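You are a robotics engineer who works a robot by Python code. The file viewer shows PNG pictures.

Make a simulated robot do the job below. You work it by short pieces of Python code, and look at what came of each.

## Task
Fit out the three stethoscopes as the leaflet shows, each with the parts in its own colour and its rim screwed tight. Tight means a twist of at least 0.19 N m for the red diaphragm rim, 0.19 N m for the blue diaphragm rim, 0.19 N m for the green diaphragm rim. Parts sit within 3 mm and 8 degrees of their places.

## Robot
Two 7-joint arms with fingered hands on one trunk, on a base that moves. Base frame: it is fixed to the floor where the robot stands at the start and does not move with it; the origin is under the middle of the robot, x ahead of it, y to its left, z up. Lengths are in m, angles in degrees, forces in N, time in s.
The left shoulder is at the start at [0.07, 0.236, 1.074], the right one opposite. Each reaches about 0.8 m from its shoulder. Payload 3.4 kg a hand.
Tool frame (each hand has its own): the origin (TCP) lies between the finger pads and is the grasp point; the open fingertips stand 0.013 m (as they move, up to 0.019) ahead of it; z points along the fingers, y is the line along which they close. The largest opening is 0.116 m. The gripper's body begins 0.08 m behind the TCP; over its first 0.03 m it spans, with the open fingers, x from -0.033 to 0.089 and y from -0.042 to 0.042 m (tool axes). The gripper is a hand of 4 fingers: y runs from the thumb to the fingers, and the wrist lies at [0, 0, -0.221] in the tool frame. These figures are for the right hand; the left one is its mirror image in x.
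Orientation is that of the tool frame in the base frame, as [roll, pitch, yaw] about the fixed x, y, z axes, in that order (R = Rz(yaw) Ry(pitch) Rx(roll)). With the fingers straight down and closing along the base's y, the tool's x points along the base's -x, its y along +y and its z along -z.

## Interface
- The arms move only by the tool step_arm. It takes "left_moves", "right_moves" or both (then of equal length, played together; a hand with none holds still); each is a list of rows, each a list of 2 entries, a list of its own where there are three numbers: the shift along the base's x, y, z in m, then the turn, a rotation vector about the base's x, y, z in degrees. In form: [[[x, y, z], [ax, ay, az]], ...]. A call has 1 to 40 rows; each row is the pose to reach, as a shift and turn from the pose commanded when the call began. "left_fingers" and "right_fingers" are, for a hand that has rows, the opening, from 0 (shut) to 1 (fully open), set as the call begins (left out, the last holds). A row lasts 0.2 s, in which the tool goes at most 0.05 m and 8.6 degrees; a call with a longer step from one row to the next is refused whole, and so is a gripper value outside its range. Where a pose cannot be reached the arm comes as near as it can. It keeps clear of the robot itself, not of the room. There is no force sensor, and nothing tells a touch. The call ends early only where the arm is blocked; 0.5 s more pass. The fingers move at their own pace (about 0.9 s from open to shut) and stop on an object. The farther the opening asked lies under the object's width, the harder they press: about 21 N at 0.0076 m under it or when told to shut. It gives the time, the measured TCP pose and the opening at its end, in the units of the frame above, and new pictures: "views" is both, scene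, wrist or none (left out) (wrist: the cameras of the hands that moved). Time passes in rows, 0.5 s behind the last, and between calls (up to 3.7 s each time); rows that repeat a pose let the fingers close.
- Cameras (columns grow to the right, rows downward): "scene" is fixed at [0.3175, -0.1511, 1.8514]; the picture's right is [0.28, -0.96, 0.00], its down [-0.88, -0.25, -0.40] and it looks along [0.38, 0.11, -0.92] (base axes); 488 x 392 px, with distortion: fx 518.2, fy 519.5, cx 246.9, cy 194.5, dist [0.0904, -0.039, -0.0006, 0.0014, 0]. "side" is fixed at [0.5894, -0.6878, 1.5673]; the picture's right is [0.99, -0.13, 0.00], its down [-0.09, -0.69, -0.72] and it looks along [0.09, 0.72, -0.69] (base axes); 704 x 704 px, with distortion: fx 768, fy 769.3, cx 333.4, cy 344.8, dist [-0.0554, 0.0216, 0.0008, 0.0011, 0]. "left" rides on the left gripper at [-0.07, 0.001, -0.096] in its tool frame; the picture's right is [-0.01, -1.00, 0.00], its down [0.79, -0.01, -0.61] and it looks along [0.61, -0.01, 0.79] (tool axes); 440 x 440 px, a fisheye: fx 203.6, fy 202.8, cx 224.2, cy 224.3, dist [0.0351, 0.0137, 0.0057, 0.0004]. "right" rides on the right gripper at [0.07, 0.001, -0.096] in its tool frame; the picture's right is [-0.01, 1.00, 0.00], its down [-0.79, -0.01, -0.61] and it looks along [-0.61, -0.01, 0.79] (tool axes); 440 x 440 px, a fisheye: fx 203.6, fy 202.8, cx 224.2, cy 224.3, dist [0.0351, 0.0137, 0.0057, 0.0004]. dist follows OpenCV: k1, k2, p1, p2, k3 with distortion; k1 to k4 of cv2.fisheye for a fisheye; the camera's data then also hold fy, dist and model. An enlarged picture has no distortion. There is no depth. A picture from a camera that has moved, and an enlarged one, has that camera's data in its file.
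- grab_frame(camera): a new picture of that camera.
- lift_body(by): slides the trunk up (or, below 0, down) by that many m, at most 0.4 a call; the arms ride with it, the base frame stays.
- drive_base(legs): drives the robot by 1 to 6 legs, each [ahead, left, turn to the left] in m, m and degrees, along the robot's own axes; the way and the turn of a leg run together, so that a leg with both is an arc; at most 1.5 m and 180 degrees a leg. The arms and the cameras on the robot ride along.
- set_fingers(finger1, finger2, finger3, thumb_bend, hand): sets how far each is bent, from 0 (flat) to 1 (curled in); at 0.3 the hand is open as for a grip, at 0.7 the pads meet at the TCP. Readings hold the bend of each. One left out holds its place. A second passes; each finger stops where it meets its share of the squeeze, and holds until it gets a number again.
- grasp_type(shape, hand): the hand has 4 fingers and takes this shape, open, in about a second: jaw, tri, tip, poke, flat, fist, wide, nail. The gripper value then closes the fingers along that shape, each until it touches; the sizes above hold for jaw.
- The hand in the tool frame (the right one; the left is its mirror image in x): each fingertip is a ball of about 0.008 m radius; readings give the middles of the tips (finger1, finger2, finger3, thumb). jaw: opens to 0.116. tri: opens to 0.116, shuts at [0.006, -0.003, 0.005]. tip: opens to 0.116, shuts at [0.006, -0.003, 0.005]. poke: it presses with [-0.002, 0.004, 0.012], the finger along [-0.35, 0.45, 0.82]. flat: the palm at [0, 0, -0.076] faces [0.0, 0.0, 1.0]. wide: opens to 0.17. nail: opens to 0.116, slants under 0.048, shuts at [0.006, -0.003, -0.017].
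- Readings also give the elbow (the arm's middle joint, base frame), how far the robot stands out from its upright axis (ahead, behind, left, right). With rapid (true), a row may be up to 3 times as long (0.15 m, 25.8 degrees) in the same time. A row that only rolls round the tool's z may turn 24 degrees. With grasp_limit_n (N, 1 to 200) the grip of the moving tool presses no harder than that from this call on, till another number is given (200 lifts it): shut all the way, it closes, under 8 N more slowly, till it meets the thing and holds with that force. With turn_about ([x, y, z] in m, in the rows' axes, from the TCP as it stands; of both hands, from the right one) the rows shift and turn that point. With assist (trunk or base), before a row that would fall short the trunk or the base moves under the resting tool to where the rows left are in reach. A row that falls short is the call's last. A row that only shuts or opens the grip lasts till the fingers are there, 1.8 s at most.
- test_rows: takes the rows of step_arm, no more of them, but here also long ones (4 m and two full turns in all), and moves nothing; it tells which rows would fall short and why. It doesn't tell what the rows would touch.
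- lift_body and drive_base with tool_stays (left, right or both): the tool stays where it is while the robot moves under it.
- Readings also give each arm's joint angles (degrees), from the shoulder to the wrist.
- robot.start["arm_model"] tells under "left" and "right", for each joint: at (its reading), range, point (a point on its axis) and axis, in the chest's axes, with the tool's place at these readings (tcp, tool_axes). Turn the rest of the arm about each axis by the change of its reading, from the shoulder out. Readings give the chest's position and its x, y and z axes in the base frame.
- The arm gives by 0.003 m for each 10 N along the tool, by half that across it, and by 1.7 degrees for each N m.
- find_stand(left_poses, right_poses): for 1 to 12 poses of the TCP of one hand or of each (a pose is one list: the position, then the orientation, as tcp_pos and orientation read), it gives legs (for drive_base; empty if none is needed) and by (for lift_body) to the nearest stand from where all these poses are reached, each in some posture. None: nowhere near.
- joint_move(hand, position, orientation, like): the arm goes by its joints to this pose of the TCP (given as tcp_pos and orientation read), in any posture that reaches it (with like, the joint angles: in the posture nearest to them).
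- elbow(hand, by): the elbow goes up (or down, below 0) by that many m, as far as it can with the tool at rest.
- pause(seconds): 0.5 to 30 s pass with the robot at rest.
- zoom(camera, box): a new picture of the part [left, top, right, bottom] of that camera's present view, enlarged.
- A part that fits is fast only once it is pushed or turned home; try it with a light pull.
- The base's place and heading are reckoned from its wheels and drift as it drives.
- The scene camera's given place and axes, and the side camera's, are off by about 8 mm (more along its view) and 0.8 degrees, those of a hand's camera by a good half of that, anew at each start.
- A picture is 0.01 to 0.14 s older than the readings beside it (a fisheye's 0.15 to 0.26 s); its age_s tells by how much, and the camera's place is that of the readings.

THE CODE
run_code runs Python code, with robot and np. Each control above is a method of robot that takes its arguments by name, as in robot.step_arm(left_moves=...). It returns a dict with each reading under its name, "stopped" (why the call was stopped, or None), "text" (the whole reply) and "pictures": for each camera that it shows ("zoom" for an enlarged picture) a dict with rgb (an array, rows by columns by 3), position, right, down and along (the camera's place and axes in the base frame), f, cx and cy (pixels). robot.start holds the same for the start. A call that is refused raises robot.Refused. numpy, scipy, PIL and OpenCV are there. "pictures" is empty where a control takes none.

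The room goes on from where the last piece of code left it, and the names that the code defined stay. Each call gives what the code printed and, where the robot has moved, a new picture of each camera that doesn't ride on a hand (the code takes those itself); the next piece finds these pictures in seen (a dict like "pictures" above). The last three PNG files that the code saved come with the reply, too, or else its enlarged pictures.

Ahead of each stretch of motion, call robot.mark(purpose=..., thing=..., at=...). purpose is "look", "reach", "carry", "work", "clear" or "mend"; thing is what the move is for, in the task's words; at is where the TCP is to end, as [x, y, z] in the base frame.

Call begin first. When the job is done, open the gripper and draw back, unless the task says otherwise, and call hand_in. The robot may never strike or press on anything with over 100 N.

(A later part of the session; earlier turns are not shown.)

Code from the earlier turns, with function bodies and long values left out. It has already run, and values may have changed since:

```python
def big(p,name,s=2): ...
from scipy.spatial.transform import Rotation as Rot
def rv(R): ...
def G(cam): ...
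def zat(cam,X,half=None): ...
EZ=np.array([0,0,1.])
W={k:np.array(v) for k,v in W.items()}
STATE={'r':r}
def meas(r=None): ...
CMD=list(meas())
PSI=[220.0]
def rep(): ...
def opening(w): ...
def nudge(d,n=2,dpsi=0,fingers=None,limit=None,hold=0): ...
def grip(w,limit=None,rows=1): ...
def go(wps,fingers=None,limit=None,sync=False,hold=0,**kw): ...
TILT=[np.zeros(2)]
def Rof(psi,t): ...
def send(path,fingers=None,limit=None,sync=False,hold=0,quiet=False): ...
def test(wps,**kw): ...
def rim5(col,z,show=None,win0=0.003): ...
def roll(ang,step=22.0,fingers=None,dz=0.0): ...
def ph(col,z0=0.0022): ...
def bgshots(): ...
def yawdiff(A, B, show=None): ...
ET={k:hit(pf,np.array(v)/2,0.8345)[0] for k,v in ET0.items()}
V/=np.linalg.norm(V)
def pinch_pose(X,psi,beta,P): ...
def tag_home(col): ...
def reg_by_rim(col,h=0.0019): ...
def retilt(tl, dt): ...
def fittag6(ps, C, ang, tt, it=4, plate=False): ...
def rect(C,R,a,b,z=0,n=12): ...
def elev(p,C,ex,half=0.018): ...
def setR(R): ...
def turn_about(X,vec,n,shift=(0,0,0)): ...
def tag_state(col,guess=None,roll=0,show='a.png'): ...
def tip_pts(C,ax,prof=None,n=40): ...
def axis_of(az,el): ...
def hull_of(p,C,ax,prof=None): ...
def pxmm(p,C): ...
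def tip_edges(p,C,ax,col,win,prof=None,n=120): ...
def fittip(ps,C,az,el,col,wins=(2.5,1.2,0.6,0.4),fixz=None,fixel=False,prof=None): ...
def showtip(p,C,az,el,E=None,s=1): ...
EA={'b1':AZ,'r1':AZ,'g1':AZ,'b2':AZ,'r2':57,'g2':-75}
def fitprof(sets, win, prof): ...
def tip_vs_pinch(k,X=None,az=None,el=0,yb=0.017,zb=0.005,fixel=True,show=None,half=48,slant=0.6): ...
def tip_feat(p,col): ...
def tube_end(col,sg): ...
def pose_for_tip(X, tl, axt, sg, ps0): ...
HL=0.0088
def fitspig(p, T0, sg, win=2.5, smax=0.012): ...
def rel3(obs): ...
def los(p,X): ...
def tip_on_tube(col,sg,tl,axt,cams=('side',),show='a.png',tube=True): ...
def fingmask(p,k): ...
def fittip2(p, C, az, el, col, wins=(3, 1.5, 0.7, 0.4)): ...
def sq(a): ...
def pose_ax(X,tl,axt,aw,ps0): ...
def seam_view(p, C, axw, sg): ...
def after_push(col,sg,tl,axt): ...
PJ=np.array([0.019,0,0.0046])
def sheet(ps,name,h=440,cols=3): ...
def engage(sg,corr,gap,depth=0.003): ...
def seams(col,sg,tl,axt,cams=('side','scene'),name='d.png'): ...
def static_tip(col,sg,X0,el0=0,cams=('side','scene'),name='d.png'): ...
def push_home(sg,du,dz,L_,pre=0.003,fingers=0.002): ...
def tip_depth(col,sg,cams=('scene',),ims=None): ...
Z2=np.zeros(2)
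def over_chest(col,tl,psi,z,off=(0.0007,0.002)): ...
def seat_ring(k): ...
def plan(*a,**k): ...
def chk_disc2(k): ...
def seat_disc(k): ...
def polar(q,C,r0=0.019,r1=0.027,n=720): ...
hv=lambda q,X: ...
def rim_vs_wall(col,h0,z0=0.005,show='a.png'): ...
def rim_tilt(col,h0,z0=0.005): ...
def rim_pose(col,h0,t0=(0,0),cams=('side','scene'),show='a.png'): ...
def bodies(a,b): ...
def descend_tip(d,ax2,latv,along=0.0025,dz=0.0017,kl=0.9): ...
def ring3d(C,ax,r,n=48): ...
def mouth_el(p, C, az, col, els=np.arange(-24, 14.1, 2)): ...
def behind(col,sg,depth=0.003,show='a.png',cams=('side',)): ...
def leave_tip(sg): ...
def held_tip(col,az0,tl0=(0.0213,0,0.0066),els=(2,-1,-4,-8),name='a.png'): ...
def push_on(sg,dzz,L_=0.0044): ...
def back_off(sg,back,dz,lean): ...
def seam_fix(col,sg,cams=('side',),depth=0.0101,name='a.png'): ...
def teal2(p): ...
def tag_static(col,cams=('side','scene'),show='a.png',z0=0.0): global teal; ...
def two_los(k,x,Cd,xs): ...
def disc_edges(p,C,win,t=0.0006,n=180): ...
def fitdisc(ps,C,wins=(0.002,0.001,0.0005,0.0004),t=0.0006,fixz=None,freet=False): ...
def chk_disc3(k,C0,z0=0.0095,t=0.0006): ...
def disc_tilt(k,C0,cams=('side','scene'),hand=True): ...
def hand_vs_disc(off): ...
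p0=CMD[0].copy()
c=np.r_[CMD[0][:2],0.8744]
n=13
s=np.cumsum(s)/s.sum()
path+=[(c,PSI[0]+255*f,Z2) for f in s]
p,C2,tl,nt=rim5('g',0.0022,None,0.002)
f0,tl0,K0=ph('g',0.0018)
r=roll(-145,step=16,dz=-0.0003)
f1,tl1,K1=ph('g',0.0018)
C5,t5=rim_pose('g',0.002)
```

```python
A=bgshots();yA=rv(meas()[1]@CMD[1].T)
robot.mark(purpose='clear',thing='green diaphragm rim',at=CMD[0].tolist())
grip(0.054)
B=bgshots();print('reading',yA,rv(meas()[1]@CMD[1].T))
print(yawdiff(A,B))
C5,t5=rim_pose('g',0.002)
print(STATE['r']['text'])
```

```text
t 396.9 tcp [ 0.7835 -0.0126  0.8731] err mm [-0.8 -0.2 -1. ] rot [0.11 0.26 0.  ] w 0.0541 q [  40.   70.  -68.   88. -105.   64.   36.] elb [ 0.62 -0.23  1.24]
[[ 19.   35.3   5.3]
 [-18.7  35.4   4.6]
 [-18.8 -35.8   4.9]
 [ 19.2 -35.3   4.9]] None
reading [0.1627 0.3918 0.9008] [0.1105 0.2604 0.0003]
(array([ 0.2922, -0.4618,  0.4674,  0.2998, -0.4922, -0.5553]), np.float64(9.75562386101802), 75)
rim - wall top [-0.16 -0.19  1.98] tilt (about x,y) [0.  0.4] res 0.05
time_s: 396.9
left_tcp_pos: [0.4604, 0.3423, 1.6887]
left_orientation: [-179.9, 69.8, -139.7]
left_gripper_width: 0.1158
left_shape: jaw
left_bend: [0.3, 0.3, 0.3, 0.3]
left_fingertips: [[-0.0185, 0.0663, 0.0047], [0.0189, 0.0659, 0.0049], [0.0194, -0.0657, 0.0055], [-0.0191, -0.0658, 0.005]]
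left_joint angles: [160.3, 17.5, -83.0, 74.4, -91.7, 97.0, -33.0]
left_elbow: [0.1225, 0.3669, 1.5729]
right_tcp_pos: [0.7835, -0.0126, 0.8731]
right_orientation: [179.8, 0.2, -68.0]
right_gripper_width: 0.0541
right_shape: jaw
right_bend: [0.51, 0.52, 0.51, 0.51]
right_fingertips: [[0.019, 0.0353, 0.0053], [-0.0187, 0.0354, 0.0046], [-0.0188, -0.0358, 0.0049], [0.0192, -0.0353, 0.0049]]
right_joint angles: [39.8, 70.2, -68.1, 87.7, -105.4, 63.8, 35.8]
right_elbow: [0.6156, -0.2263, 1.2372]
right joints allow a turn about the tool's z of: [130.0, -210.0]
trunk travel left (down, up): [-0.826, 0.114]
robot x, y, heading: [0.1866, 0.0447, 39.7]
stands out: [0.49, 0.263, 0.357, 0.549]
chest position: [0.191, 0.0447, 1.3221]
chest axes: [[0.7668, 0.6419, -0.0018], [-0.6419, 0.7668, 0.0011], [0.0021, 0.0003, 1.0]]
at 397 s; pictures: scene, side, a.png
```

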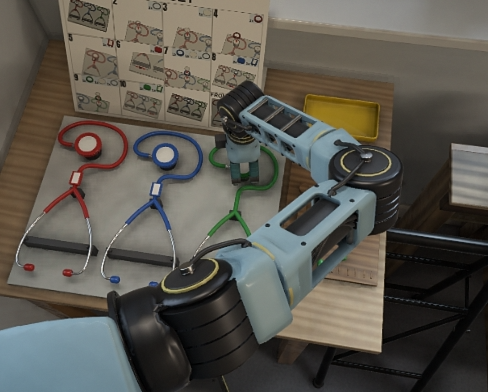

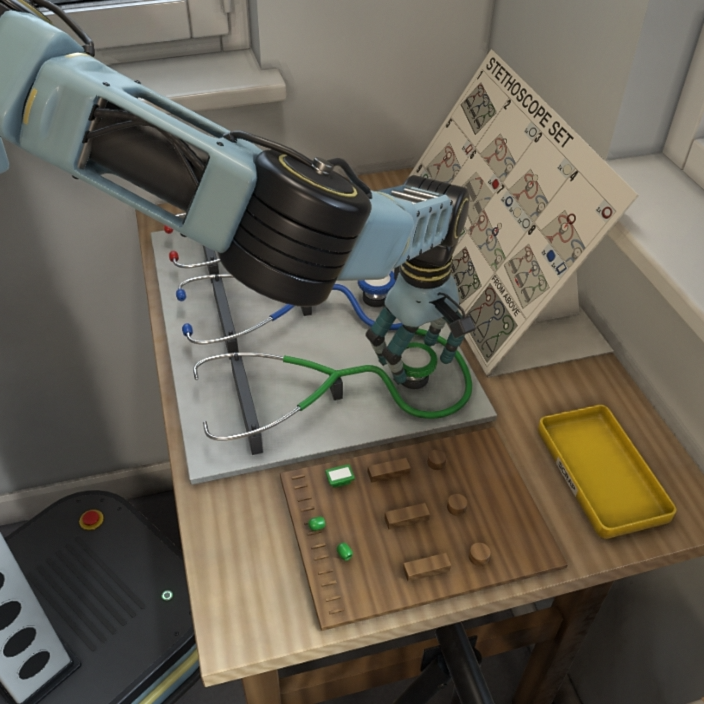

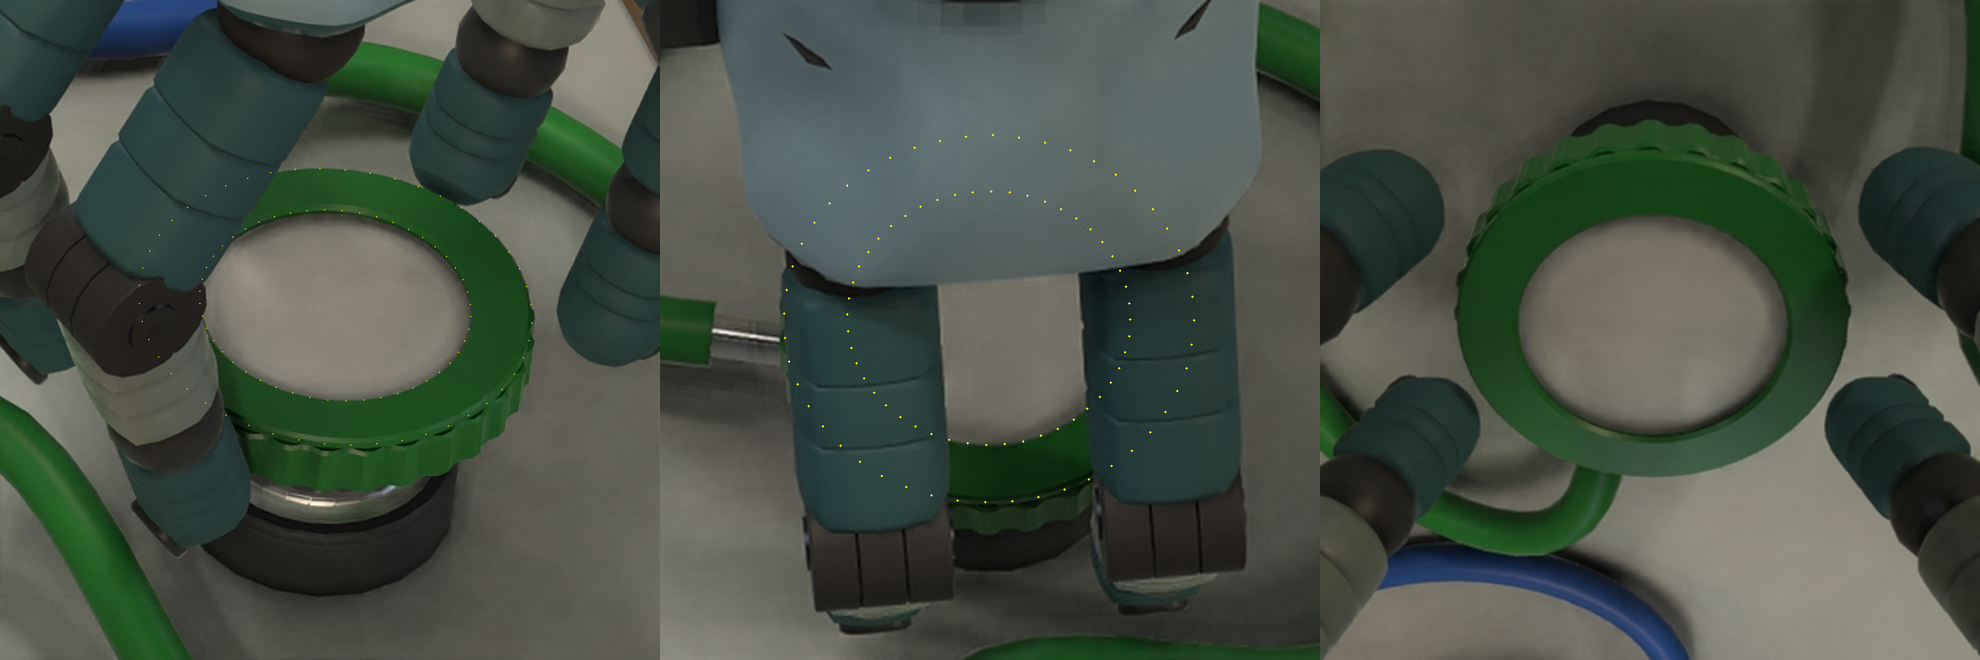

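```python
def pz(w):
    R=Rof(w[1],w[2]);return [[float(v) for v in w[0]],[float(v) for v in Rot.from_matrix(R).as_euler('xyz',degrees=True)]]
P_=[]
for sg,ps_ in ((1,457.3),(-1,277.3)):
    Te=tube_end('g',sg)
    P_+=[pinch_pose(Te-sg*V*0.013+EZ*0.05,ps_,0,PJ),pinch_pose(Te-sg*V*0.013,ps_,0,PJ),pinch_pose(Te-sg*V*0.024+EZ*0.04,ps_,-20,PJ),pinch_pose(Te-sg*V*0.012,ps_,-20,PJ)]
P_+=[pinch_pose(ET['g1'],368.9,0,PJ),pinch_pose(ET['g2'],294.6,0,PJ),pinch_pose(W['gtag'],369.8,-16,PJ),pinch_pose(tag_home('g'),367.3,-16,PJ)]
sh=np.array([0.191,0.0447,1.3221])+0.07*np.array([0.7668,0.6419,0])-0.236*np.array([-0.6419,0.7668,0]);print(sh)
for w in P_:
    wr=w[0]+Rof(w[1],w[2])@[0,0,-0.221];print(np.round(w[0],3),[round(float(np.linalg.norm(wr-sh-EZ*l)),3) for l in (0,0.05,0.08,0.11)])
try: print(robot.find_stand(right_poses=[pz(w) for w in P_])['text'])
except Exception as ex: print(ex)
big(G('left'),'a.png',2)
```

```text
[ 0.3962 -0.0913  1.3221]
[ 0.508 -0.047  0.923] [0.215, 0.258, 0.285, 0.313]
[ 0.508 -0.047  0.873] [0.258, 0.303, 0.331, 0.359]
[ 0.509 -0.055  0.919] [0.248, 0.289, 0.315, 0.341]
[ 0.507 -0.043  0.879] [0.285, 0.327, 0.354, 0.381]
[ 0.509 -0.054  0.923] [0.214, 0.257, 0.284, 0.312]
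[ 0.509 -0.054  0.873] [0.257, 0.303, 0.331, 0.359]
[ 0.508 -0.046  0.919] [0.232, 0.276, 0.303, 0.33]
[ 0.509 -0.058  0.879] [0.269, 0.314, 0.341, 0.369]
[ 0.612 -0.225  0.84 ] [0.364, 0.402, 0.425, 0.45]
[ 0.648 -0.243  0.84 ] [0.394, 0.428, 0.451, 0.474]
[ 0.648 -0.166  0.852] [0.41, 0.443, 0.464, 0.487]
[ 0.684 -0.028  0.886] [0.42, 0.448, 0.467, 0.487]
a pose must be a list of 6 entries
at 397 s; pictures: a.png
```

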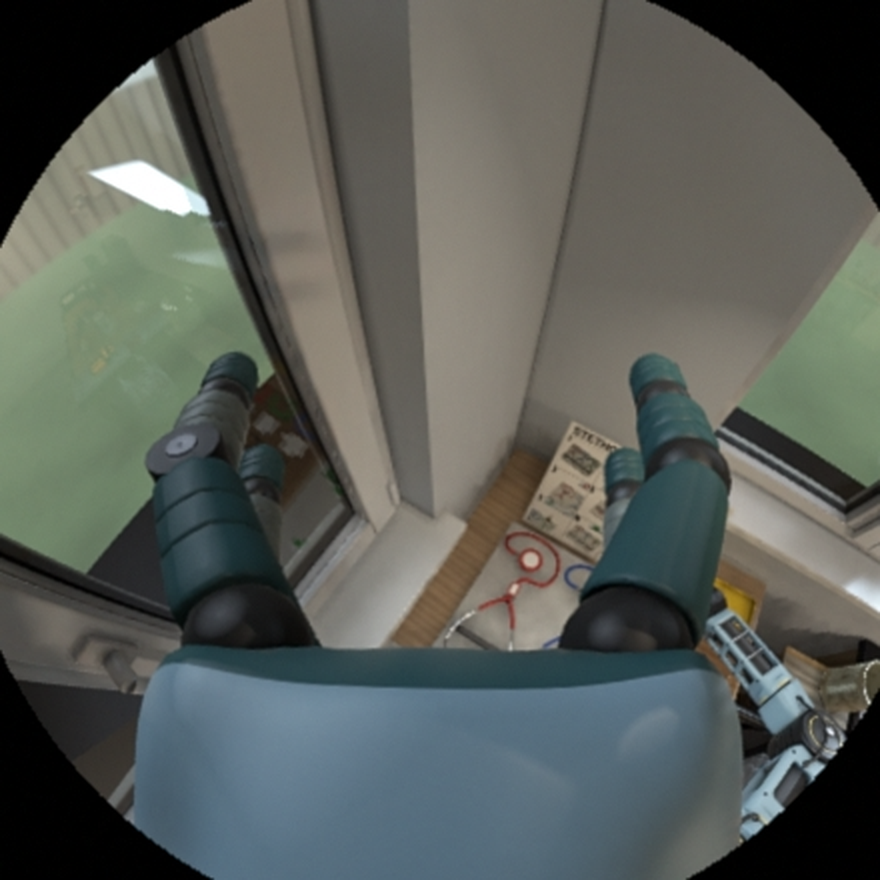

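```python
robot.mark(purpose='clear',thing='green diaphragm rim',at=[float(v) for v in CMD[0]+EZ*0.06])
r=robot.lift_body(by=0.06);STATE['r']=r;CMD[0]=CMD[0]+EZ*0.06;rep();print(r['stopped'],r['chest position'] if 'chest position' in r else '')
for k in ['g1','g2']:
    qs=[zat(c,ET[k],{'side':18,'scene':14}[c]) for c in ('side',)]
    C,az,el,e,E=fittip(qs,ET[k],EA[k],0,k[0],wins=(2,1,0.5,0.4),fixel=True,fixz=ET[k][2])
    print(k,((C-ET[k])*1000).round(2),'az %.1f (was %.1f) res %.3f'%(az,EA[k],e))
```

```text
t 398.3 tcp [ 0.7838 -0.0139  0.9318] err mm [-0.5 -1.5 -2.3] rot [0.2 0.3 0.1] w 0.0541 q [  41.   70.  -70.   88. -105.   63.   36.] elb [ 0.62 -0.23  1.3 ]
None [0.1915, 0.0462, 1.3799]
g1 [0. 0. 0.] az 8.4 (was 8.7) res 0.020
g2 [0.01 0.   0.  ] az -65.4 (was -65.5) res 0.020
at 398 s; pictures: scene, side, 1415_zoom.png, 1416_zoom.png
```

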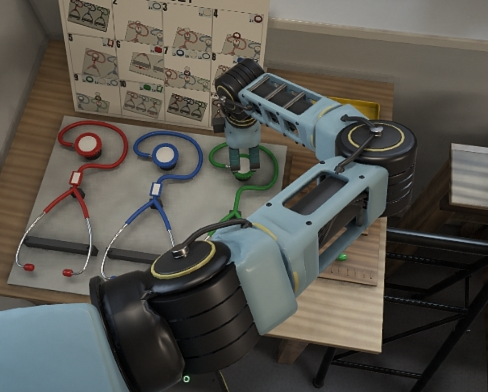

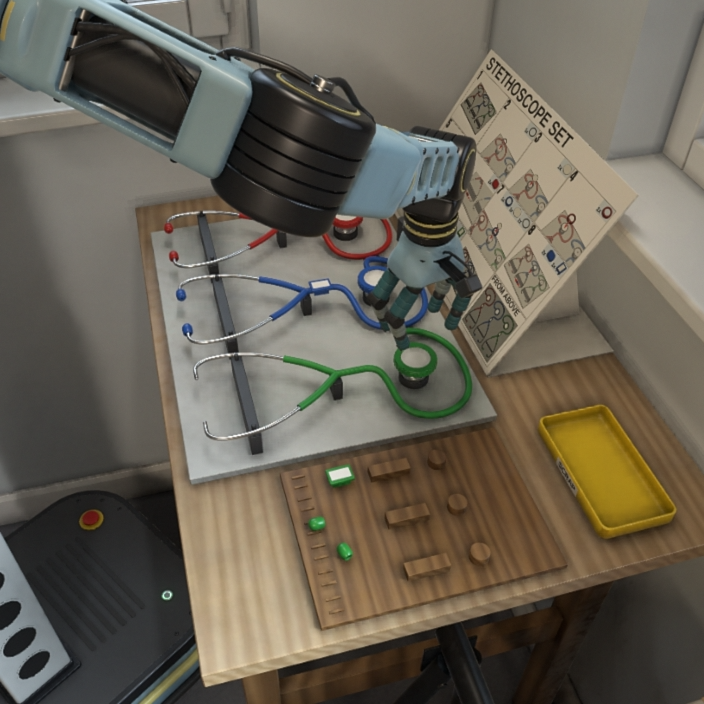

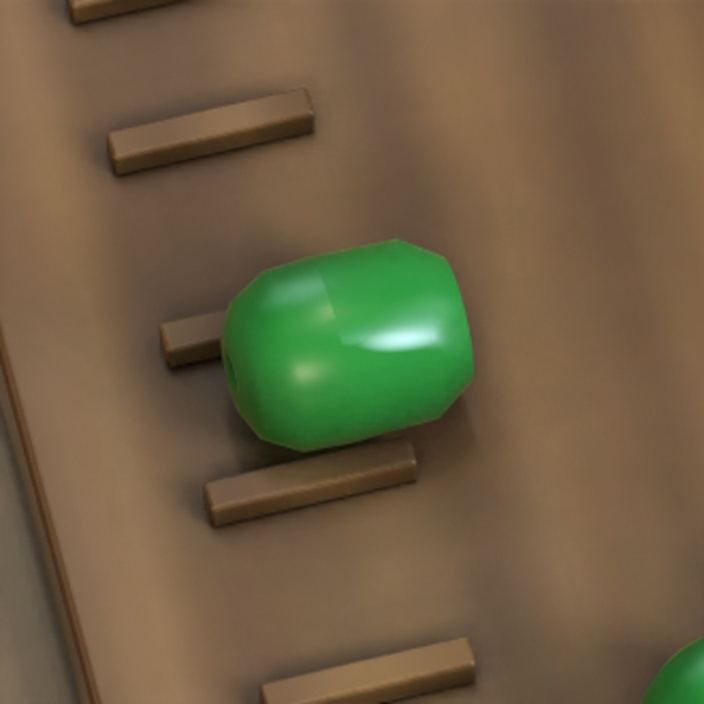

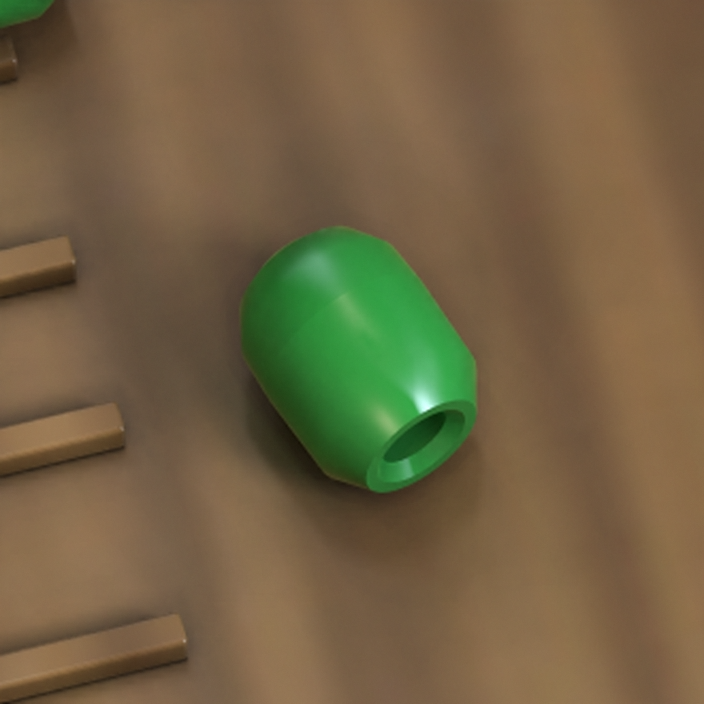

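```python
k='g1';EA[k]=8.6;ax2=axis_of(EA[k],0);latv=np.cross(EZ,ax2)
OFFK=np.array([0.0012,0.0018,0.0018])
wh=pinch_pose(ET[k]-ax2*0.0028+OFFK+EZ*0.013,EA[k]+360,0,PJ)
wps=[(wh[0]+[0.006,0.008,0.055],wh[1]-3),wh]
robot.mark(purpose="reach",thing="green ear tip",at=[float(v) for v in wh[0]-EZ*0.011])
if test(wps,vend=0.007):
    go(wps,fingers=opening(0.018),limit=5,vend=0.007)
    d,C,az,el,p=tip_vs_pinch(k,yb=0.017,half=60);print('along %.2f lateral %.2f'%(d@ax2*1000,d@latv*1000),np.array(STATE['r']['right_fingertips'])*1000)
    sheet([showtip(p,C,az,el,None,2),zat('side',ET[k]+EZ*0.01,45)],'a.png',880,2)
```

```text
15 every row is in reach
t 401.5 tcp [ 0.6098 -0.2261  0.8543] err mm [-0.4 -2.4 -0.2] rot [-0.44  0.24 -0.5 ] w 0.0192 q [  16.   94.  -91.  106. -129.   19.  -18.] elb [ 0.57 -0.3   1.37]
balls [[19.0, 17.3, 4.5], [19.0, -17.0, 4.7]] tip [ 0.6301 -0.2232  0.832 ] az 9.0 el -0.0 | tip-pinch world [  2.3    0.48 -17.48] tool [ 2.41 -0.26 17.47] axis(tool) [-0.8 -0.2] res 0.033
along 2.35 lateral 0.13 [[ 19.2  17.4   5.4]
 [-18.9  17.5   5.3]
 [-19.  -17.    4.8]
 [ 18.8 -17.5   3.5]]
at 401 s; pictures: scene, side, a.png
```

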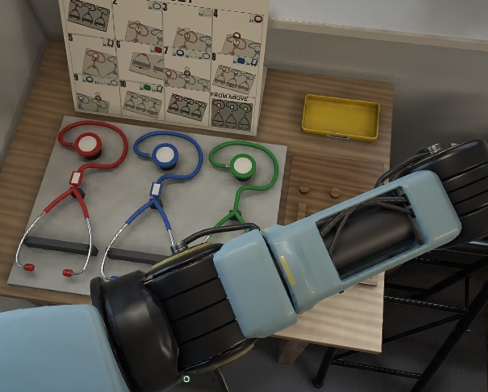

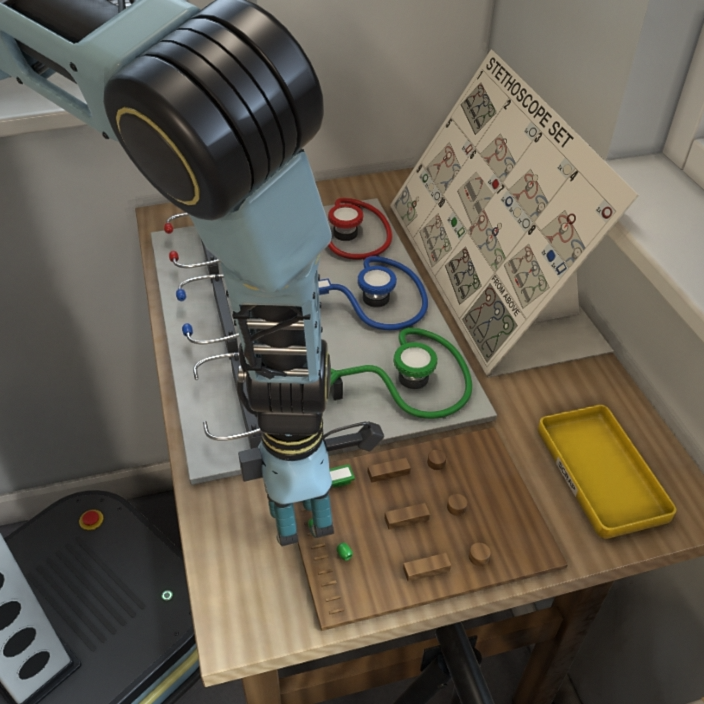

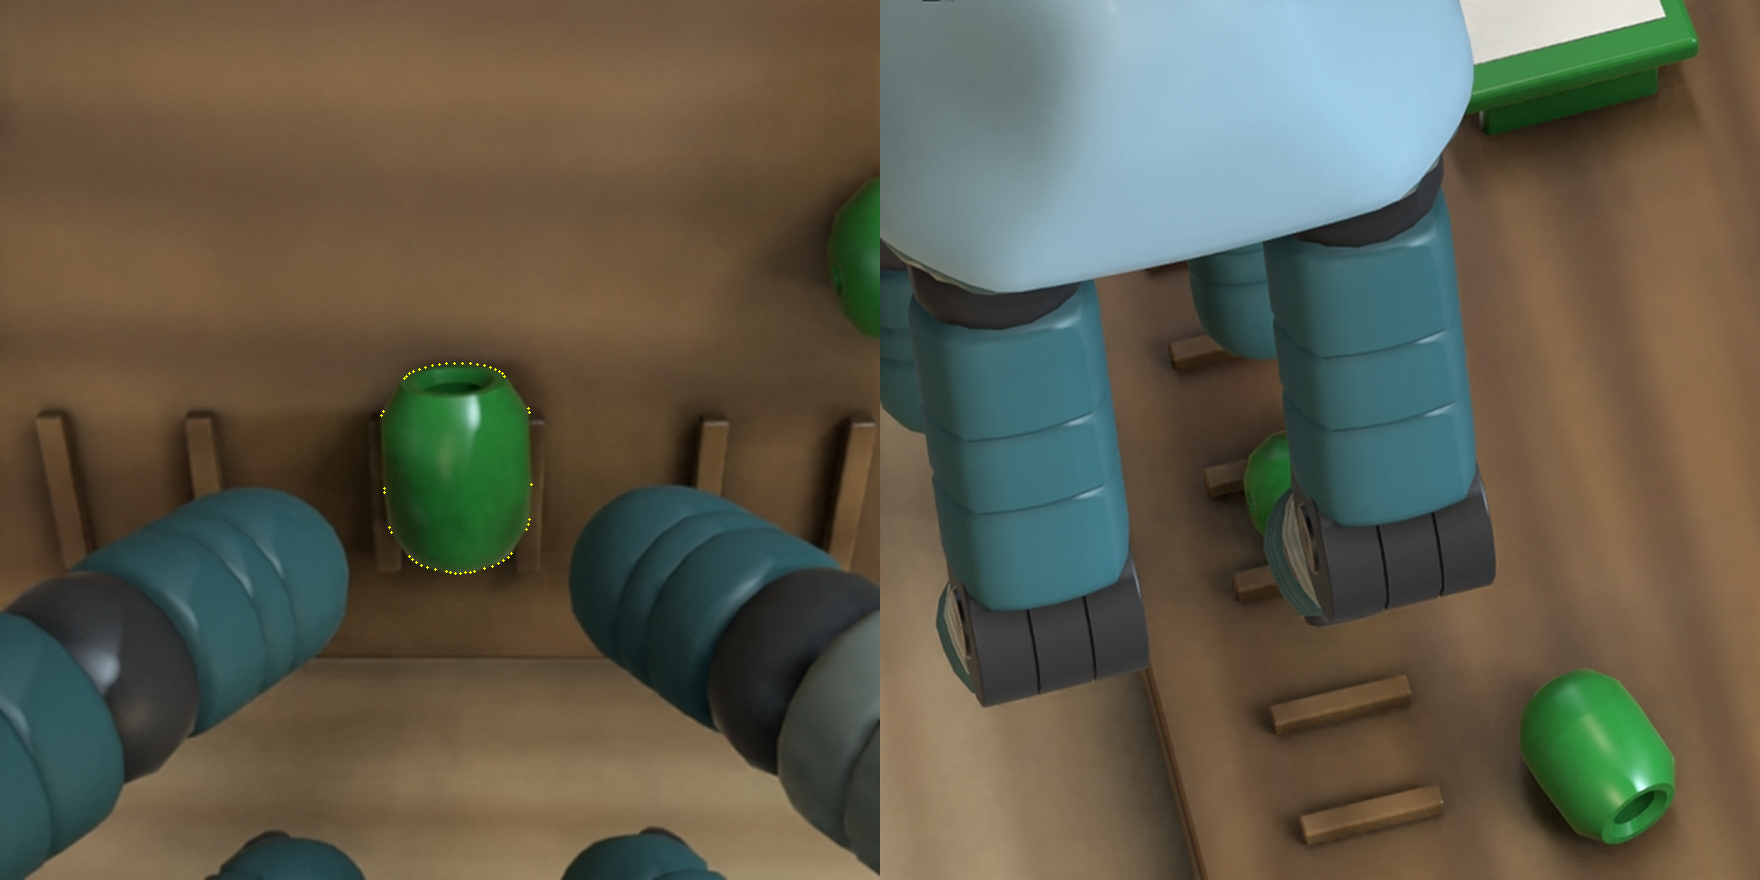

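```python
p0=CMD[0].copy();h=latv*0.0001+ax2*0.0002;z=-0.0133
send([(p0+h*0.8+EZ*z*0.4,PSI[0]+0.4),(p0+h+EZ*z*0.8,PSI[0]+0.6),(p0+h+EZ*z*0.97,PSI[0]+0.6),(p0+h+EZ*z,PSI[0]+0.6)])
d,C,az,el,p=tip_vs_pinch(k,yb=0.017,half=60);print('along %.2f lateral %.2f'%(d@ax2*1000,d@latv*1000),np.array(STATE['r']['right_fingertips'])*1000)
sheet([showtip(p,C,az,el,None,2),zat('side',ET[k]+EZ*0.005,35)],'a.png',880,2)
```

```text
t 402.5 tcp [ 0.6101 -0.2267  0.8407] err mm [-0.2 -3.1 -0.5] rot [-0.54  0.22 -0.1 ] w 0.0193 q [  15.   91.  -91.  103. -129.   19.  -19.] elb [ 0.57 -0.3   1.36]
balls [[19.0, 16.9, 4.3], [19.0, -17.0, 4.7]] tip [ 0.6319 -0.2221  0.835 ] az 9.5 el -0.0 | tip-pinch world [ 2.16  0.94 -2.19] tool [ 2.28 -0.61  2.19] axis(tool) [-0.5 -0. ] res 0.038
along 2.27 lateral 0.60 [[ 19.2  17.4   5.4]
 [-18.9  17.5   5.3]
 [-19.  -17.    4.8]
 [ 18.8 -17.5   3.5]]
at 403 s; pictures: scene, side, a.png
```

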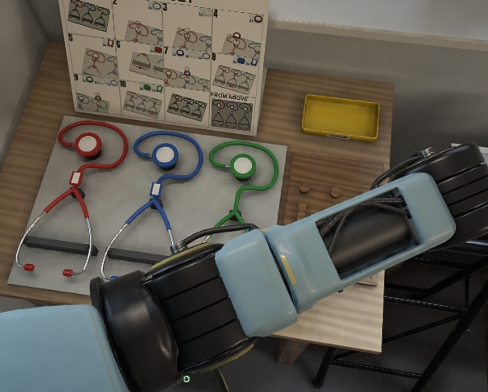

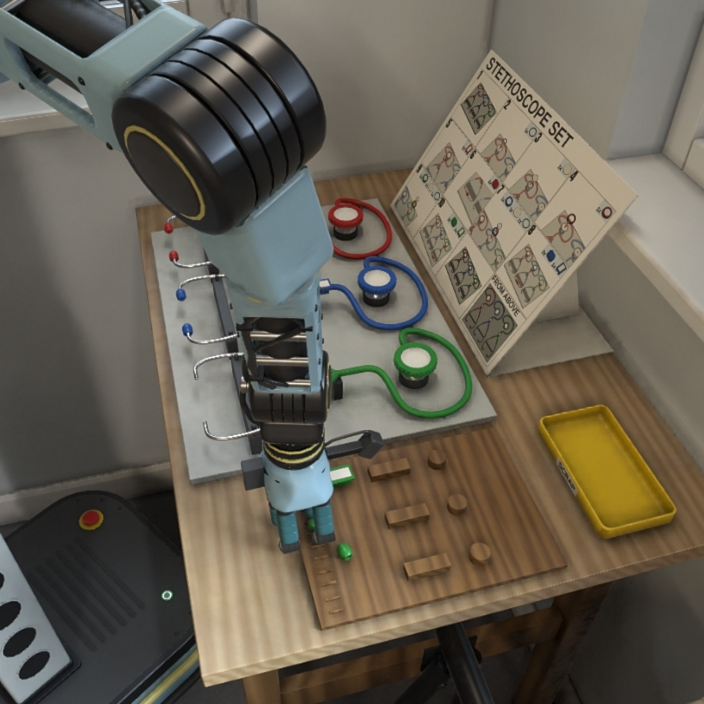

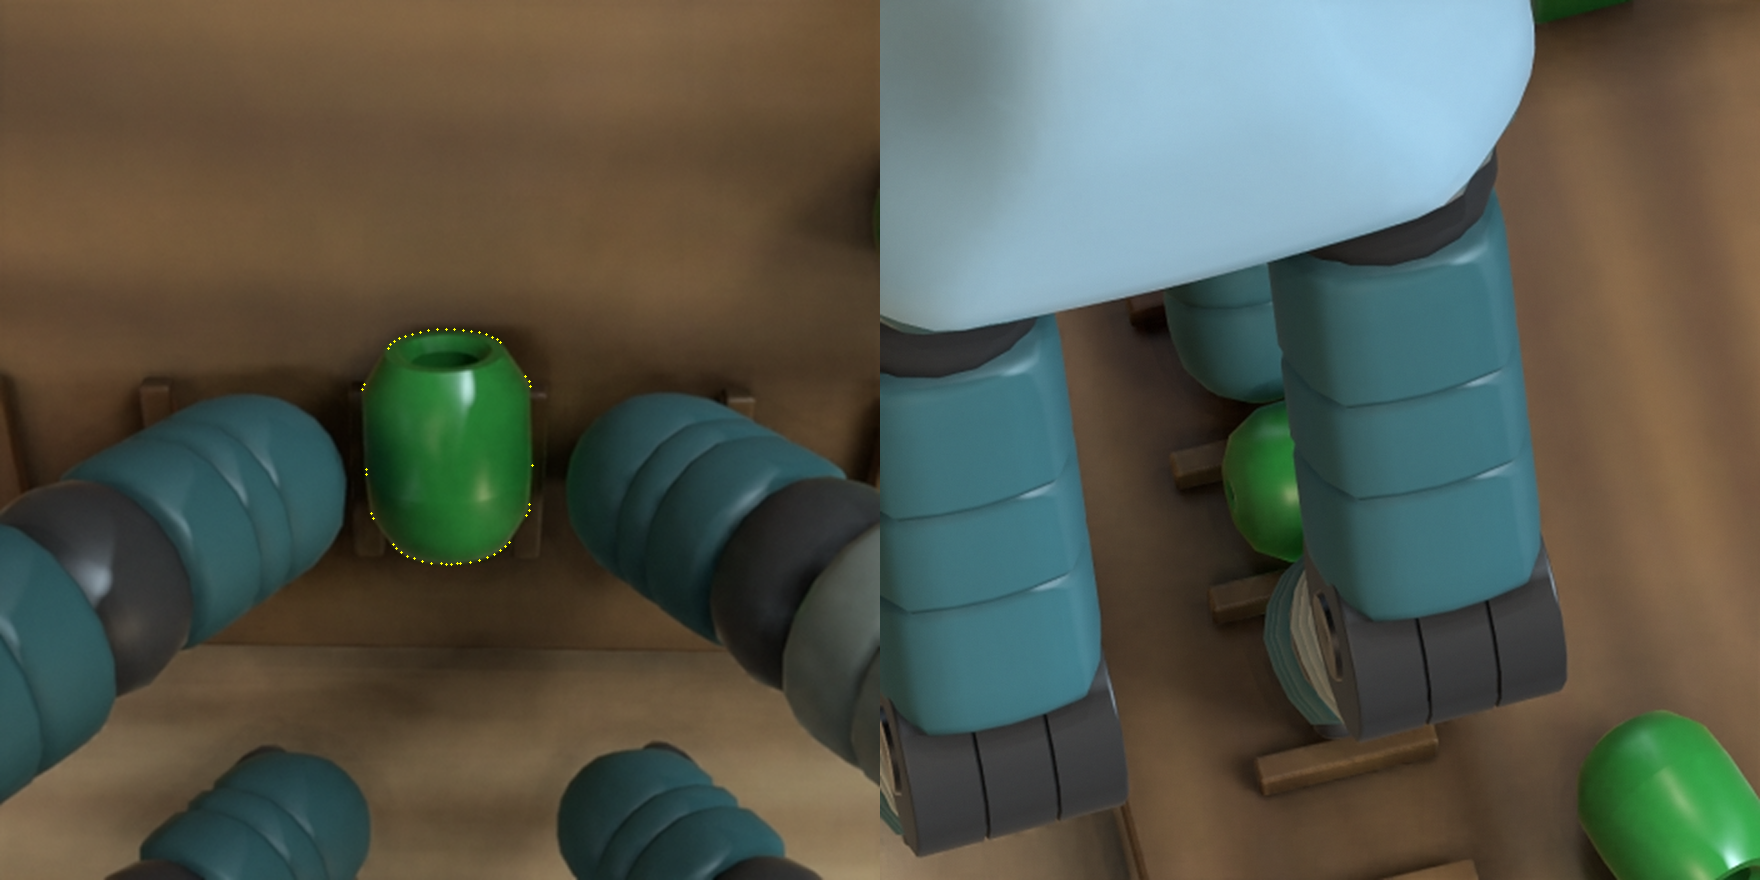

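```python
robot.mark(purpose="reach",thing="first green ear tip",at=(CMD[0]+latv*0.0005-EZ*0.0003).tolist())
nudge(latv*0.0005-EZ*0.0003-ax2*0.0003,1,fingers=opening(0.009),limit=5,hold=1)
robot.mark(purpose="carry",thing="first green ear tip",at=(tube_end('g',1)-V*0.03).tolist())
nudge(EZ*0.010,2,limit=1.5)
HT=held_tip('g',EA[k])
```

```text
t 403.5 tcp [ 0.6091 -0.2276  0.8409] err mm [-0.9 -4.4 -0. ] rot [-0.43  0.13 -0.1 ] w 0.0127 q [  15.   91.  -91.  103. -130.   19.  -18.] elb [ 0.57 -0.3   1.36]
t 404.5 tcp [ 0.6089 -0.2262  0.8512] err mm [-1.1 -3.   0.3] rot [-0.24  0.26 -0.3 ] w 0.01 q [  15.   93.  -91.  105. -128.   19.  -19.] elb [ 0.57 -0.3   1.36]
2 [21.49 -0.04  6.87] 9.1 0.026
-1 [21.49 -0.03  6.9 ] 9.3 0.02
-4 [21.5  -0.03  6.96] 9.4 0.036
-8 [21.52 -0.05  7.04] 9.2 0.065
[[ 18.6  13.    4.5]
 [-19.3  11.    4.3]
 [-18.9  -9.9   4.4]
 [ 18.8 -13.8   5.2]]
at 405 s; pictures: scene, side, a.png
```

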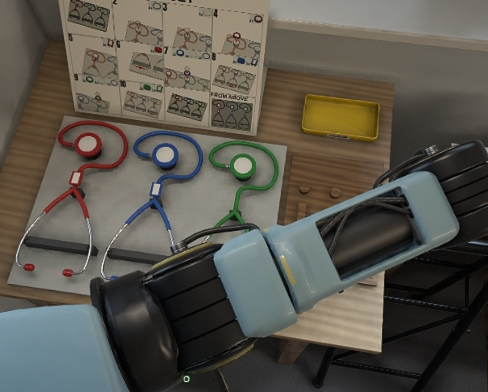

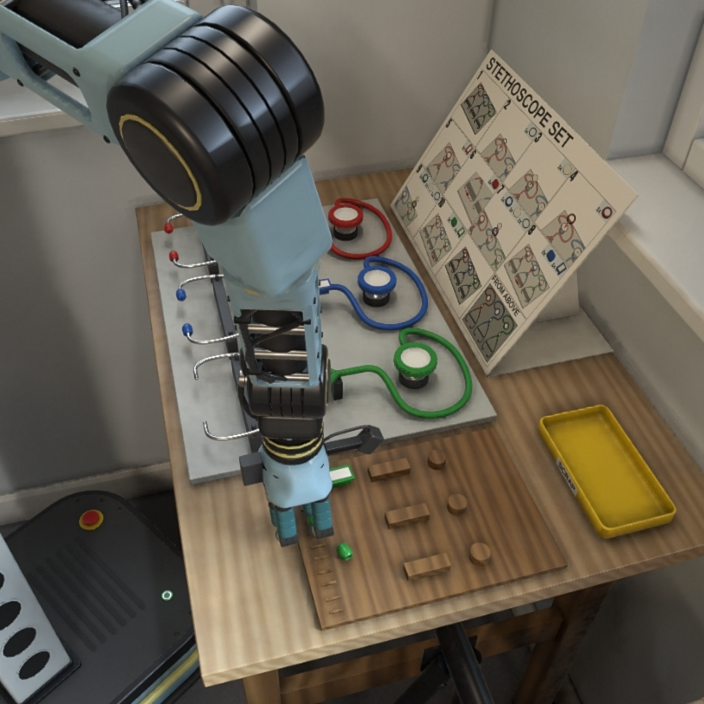

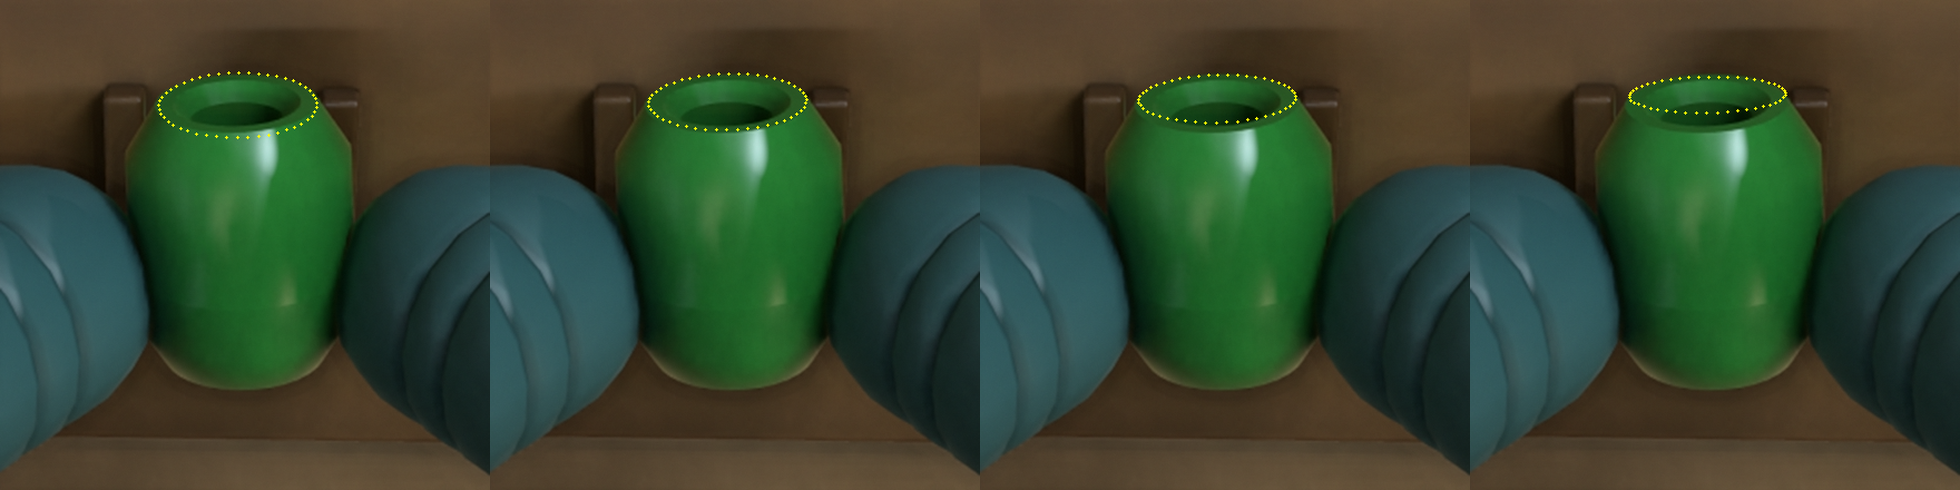

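```python
import io,contextlib
buf=io.StringIO()
with contextlib.redirect_stdout(buf):
    try: r_=bodies(0,400)
    except Exception as e: print(e)
txt=buf.getvalue() if len(buf.getvalue())>100 else str(r_)
idx=[i for i in range(len(txt)) if txt.startswith('OFFT2',i)]
print(len(txt),idx)
for i in idx[:4]: print(txt[max(0,i-400):i+900]);print('=======')
```

```text
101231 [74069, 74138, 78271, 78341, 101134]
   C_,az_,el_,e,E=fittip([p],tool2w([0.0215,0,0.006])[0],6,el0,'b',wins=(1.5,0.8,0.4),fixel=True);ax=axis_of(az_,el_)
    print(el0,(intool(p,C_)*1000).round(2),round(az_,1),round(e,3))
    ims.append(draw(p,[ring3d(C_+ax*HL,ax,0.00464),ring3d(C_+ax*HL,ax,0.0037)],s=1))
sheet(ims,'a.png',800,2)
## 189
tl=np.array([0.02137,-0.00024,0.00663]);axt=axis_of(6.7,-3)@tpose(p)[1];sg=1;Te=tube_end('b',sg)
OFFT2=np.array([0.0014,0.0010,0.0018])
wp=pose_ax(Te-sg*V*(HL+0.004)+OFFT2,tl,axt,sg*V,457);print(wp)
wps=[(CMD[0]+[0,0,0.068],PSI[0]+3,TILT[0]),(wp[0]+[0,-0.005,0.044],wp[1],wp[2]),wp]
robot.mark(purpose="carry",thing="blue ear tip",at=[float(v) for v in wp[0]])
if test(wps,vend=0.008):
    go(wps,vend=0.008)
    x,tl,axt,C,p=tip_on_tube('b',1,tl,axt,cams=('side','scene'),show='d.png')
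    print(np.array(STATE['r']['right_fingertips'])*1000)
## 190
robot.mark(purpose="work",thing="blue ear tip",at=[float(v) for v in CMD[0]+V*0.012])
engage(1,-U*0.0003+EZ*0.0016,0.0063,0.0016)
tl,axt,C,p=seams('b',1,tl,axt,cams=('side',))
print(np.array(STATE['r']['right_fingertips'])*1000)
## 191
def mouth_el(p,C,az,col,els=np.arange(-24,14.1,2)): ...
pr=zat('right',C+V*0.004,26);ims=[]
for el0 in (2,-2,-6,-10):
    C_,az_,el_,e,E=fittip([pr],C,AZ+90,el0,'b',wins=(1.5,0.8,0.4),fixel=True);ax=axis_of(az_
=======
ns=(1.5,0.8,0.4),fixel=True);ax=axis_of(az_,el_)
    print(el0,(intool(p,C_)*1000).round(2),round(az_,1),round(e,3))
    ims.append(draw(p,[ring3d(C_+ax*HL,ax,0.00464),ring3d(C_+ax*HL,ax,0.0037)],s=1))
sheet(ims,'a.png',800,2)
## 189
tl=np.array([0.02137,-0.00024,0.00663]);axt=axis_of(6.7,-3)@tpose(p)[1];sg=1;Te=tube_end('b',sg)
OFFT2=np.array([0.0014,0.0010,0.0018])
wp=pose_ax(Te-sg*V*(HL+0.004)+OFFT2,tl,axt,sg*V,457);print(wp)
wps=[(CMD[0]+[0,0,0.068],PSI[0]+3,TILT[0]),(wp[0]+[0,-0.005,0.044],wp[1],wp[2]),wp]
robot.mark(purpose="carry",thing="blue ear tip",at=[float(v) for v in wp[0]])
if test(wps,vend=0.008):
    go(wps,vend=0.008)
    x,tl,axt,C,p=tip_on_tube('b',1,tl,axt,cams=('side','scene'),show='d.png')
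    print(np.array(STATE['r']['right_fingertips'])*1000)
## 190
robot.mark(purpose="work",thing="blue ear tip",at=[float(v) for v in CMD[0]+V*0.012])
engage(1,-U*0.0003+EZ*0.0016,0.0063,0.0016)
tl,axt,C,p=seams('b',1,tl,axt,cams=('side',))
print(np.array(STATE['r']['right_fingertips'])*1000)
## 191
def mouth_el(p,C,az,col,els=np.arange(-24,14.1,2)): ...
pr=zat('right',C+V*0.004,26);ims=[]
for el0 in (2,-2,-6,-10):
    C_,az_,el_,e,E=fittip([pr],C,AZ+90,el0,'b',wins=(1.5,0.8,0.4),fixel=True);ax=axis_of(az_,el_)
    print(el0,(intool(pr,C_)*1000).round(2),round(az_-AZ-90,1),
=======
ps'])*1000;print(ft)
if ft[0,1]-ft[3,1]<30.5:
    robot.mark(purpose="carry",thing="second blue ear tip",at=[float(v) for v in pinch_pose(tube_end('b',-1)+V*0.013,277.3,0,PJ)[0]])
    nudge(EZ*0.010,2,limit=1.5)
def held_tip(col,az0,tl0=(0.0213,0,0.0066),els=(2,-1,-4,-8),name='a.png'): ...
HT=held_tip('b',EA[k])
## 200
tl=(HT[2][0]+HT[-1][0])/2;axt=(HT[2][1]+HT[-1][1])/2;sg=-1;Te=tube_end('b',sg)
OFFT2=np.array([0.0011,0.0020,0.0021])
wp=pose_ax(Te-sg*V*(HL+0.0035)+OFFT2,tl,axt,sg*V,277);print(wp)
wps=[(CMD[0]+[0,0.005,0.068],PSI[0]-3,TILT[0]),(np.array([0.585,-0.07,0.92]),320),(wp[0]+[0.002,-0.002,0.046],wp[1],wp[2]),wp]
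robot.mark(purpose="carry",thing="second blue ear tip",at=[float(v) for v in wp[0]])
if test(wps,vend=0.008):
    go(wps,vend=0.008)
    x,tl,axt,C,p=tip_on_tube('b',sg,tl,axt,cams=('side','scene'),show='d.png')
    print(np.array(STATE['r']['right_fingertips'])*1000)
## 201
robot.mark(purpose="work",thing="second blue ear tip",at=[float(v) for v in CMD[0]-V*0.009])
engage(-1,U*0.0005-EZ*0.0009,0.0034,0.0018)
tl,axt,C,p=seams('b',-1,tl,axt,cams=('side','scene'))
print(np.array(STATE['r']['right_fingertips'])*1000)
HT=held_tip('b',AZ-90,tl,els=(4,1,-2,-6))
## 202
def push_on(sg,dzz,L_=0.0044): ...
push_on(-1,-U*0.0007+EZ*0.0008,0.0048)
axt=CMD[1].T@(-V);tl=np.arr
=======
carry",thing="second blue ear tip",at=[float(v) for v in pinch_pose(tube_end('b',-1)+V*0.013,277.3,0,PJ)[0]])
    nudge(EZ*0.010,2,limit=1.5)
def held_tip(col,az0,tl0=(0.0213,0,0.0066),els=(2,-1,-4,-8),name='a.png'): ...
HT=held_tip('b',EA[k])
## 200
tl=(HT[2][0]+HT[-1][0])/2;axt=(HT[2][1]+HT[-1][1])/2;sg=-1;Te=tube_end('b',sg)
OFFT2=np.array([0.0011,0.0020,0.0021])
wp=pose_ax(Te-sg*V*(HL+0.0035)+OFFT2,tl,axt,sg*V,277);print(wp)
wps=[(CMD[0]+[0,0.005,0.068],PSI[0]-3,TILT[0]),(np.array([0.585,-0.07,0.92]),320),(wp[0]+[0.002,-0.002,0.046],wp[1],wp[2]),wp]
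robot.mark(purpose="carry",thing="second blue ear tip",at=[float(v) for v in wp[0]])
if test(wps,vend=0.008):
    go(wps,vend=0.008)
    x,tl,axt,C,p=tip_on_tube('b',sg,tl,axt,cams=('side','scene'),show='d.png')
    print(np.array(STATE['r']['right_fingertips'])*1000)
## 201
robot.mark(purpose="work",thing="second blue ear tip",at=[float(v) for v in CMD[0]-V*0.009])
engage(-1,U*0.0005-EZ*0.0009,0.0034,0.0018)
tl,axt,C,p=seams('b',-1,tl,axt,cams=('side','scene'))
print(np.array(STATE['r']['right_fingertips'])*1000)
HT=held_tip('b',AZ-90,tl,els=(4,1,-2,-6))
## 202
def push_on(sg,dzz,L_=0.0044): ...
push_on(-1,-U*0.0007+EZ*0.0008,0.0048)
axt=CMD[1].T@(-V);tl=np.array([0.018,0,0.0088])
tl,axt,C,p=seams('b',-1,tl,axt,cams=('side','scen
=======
at 405 s; pictures: none, as the robot has not moved
```

```python
tl,axt=HT[-1];sg=1;Te=tube_end('g',sg)
OFFT2=np.array([0.0012,0.0018,0.0013])
wp=pose_ax(Te-sg*V*(HL+0.004)+OFFT2,tl,axt,sg*V,457);print(wp)
wps=[(CMD[0]+[-0.003,0.005,0.072],PSI[0]+3,TILT[0]),(wp[0]+[0.002,-0.005,0.048],wp[1],wp[2]),wp]
robot.mark(purpose="carry",thing="first green ear tip",at=[float(v) for v in wp[0]])
if test(wps,vend=0.008):
    go(wps,vend=0.008)
    x,tl,axt,C,p=tip_on_tube('g',sg,tl,axt,cams=('side','scene'),show='d.png')
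    print(np.array(STATE['r']['right_fingertips'])*1000)
```

```text
(array([ 0.5092, -0.0472,  0.8759]), np.float64(456.9490880556324), array([0.6352, 0.0774]))
17 every row is in reach
t 408.3 tcp [ 0.5079 -0.0505  0.8747] err mm [-1.3 -3.3 -1.2] rot [-0.14 -0.02 -0.45] w 0.0092 q [  13.   77.  -81.  128. -153.   54.  -75.] elb [ 0.58 -0.27  1.29]
tip in tool [21.24  0.05  8.31] axis(tool) [-0.5  3.1] world yaw -0.3 el -2.5 res 0.036 | tip-tube end (nominal) [  1.06 -12.63  -1.8 ]
   right tube [ 0.33 -1.09  0.36] score 0.63 tube-socket [-0.77  2.75  2.55]
   side tip-tube end (nominal) [  0.65 -12.24  -1.44] res 0.081 n 74
   side tube [0.03 0.53 0.52] score 0.78 tube-socket [-0.65  3.98  2.33]
   scene tip-tube end (nominal) [ -0.53 -13.48  -2.22] res 0.113 n 104
   scene tube [ 2.38 -0.    0.49] score 0.04 tube-socket [2.88 4.69 3.09]
tube - socket (u,v,z) [0.39 3.57 4.11] [1.14, 1.42, 2.41]
[[ 18.6  13.    4.5]
 [-18.4  10.1   2.9]
 [-18.9  -9.9   4.4]
 [ 18.6 -12.8   4.3]]
at 408 s; pictures: scene, side, d.png
```

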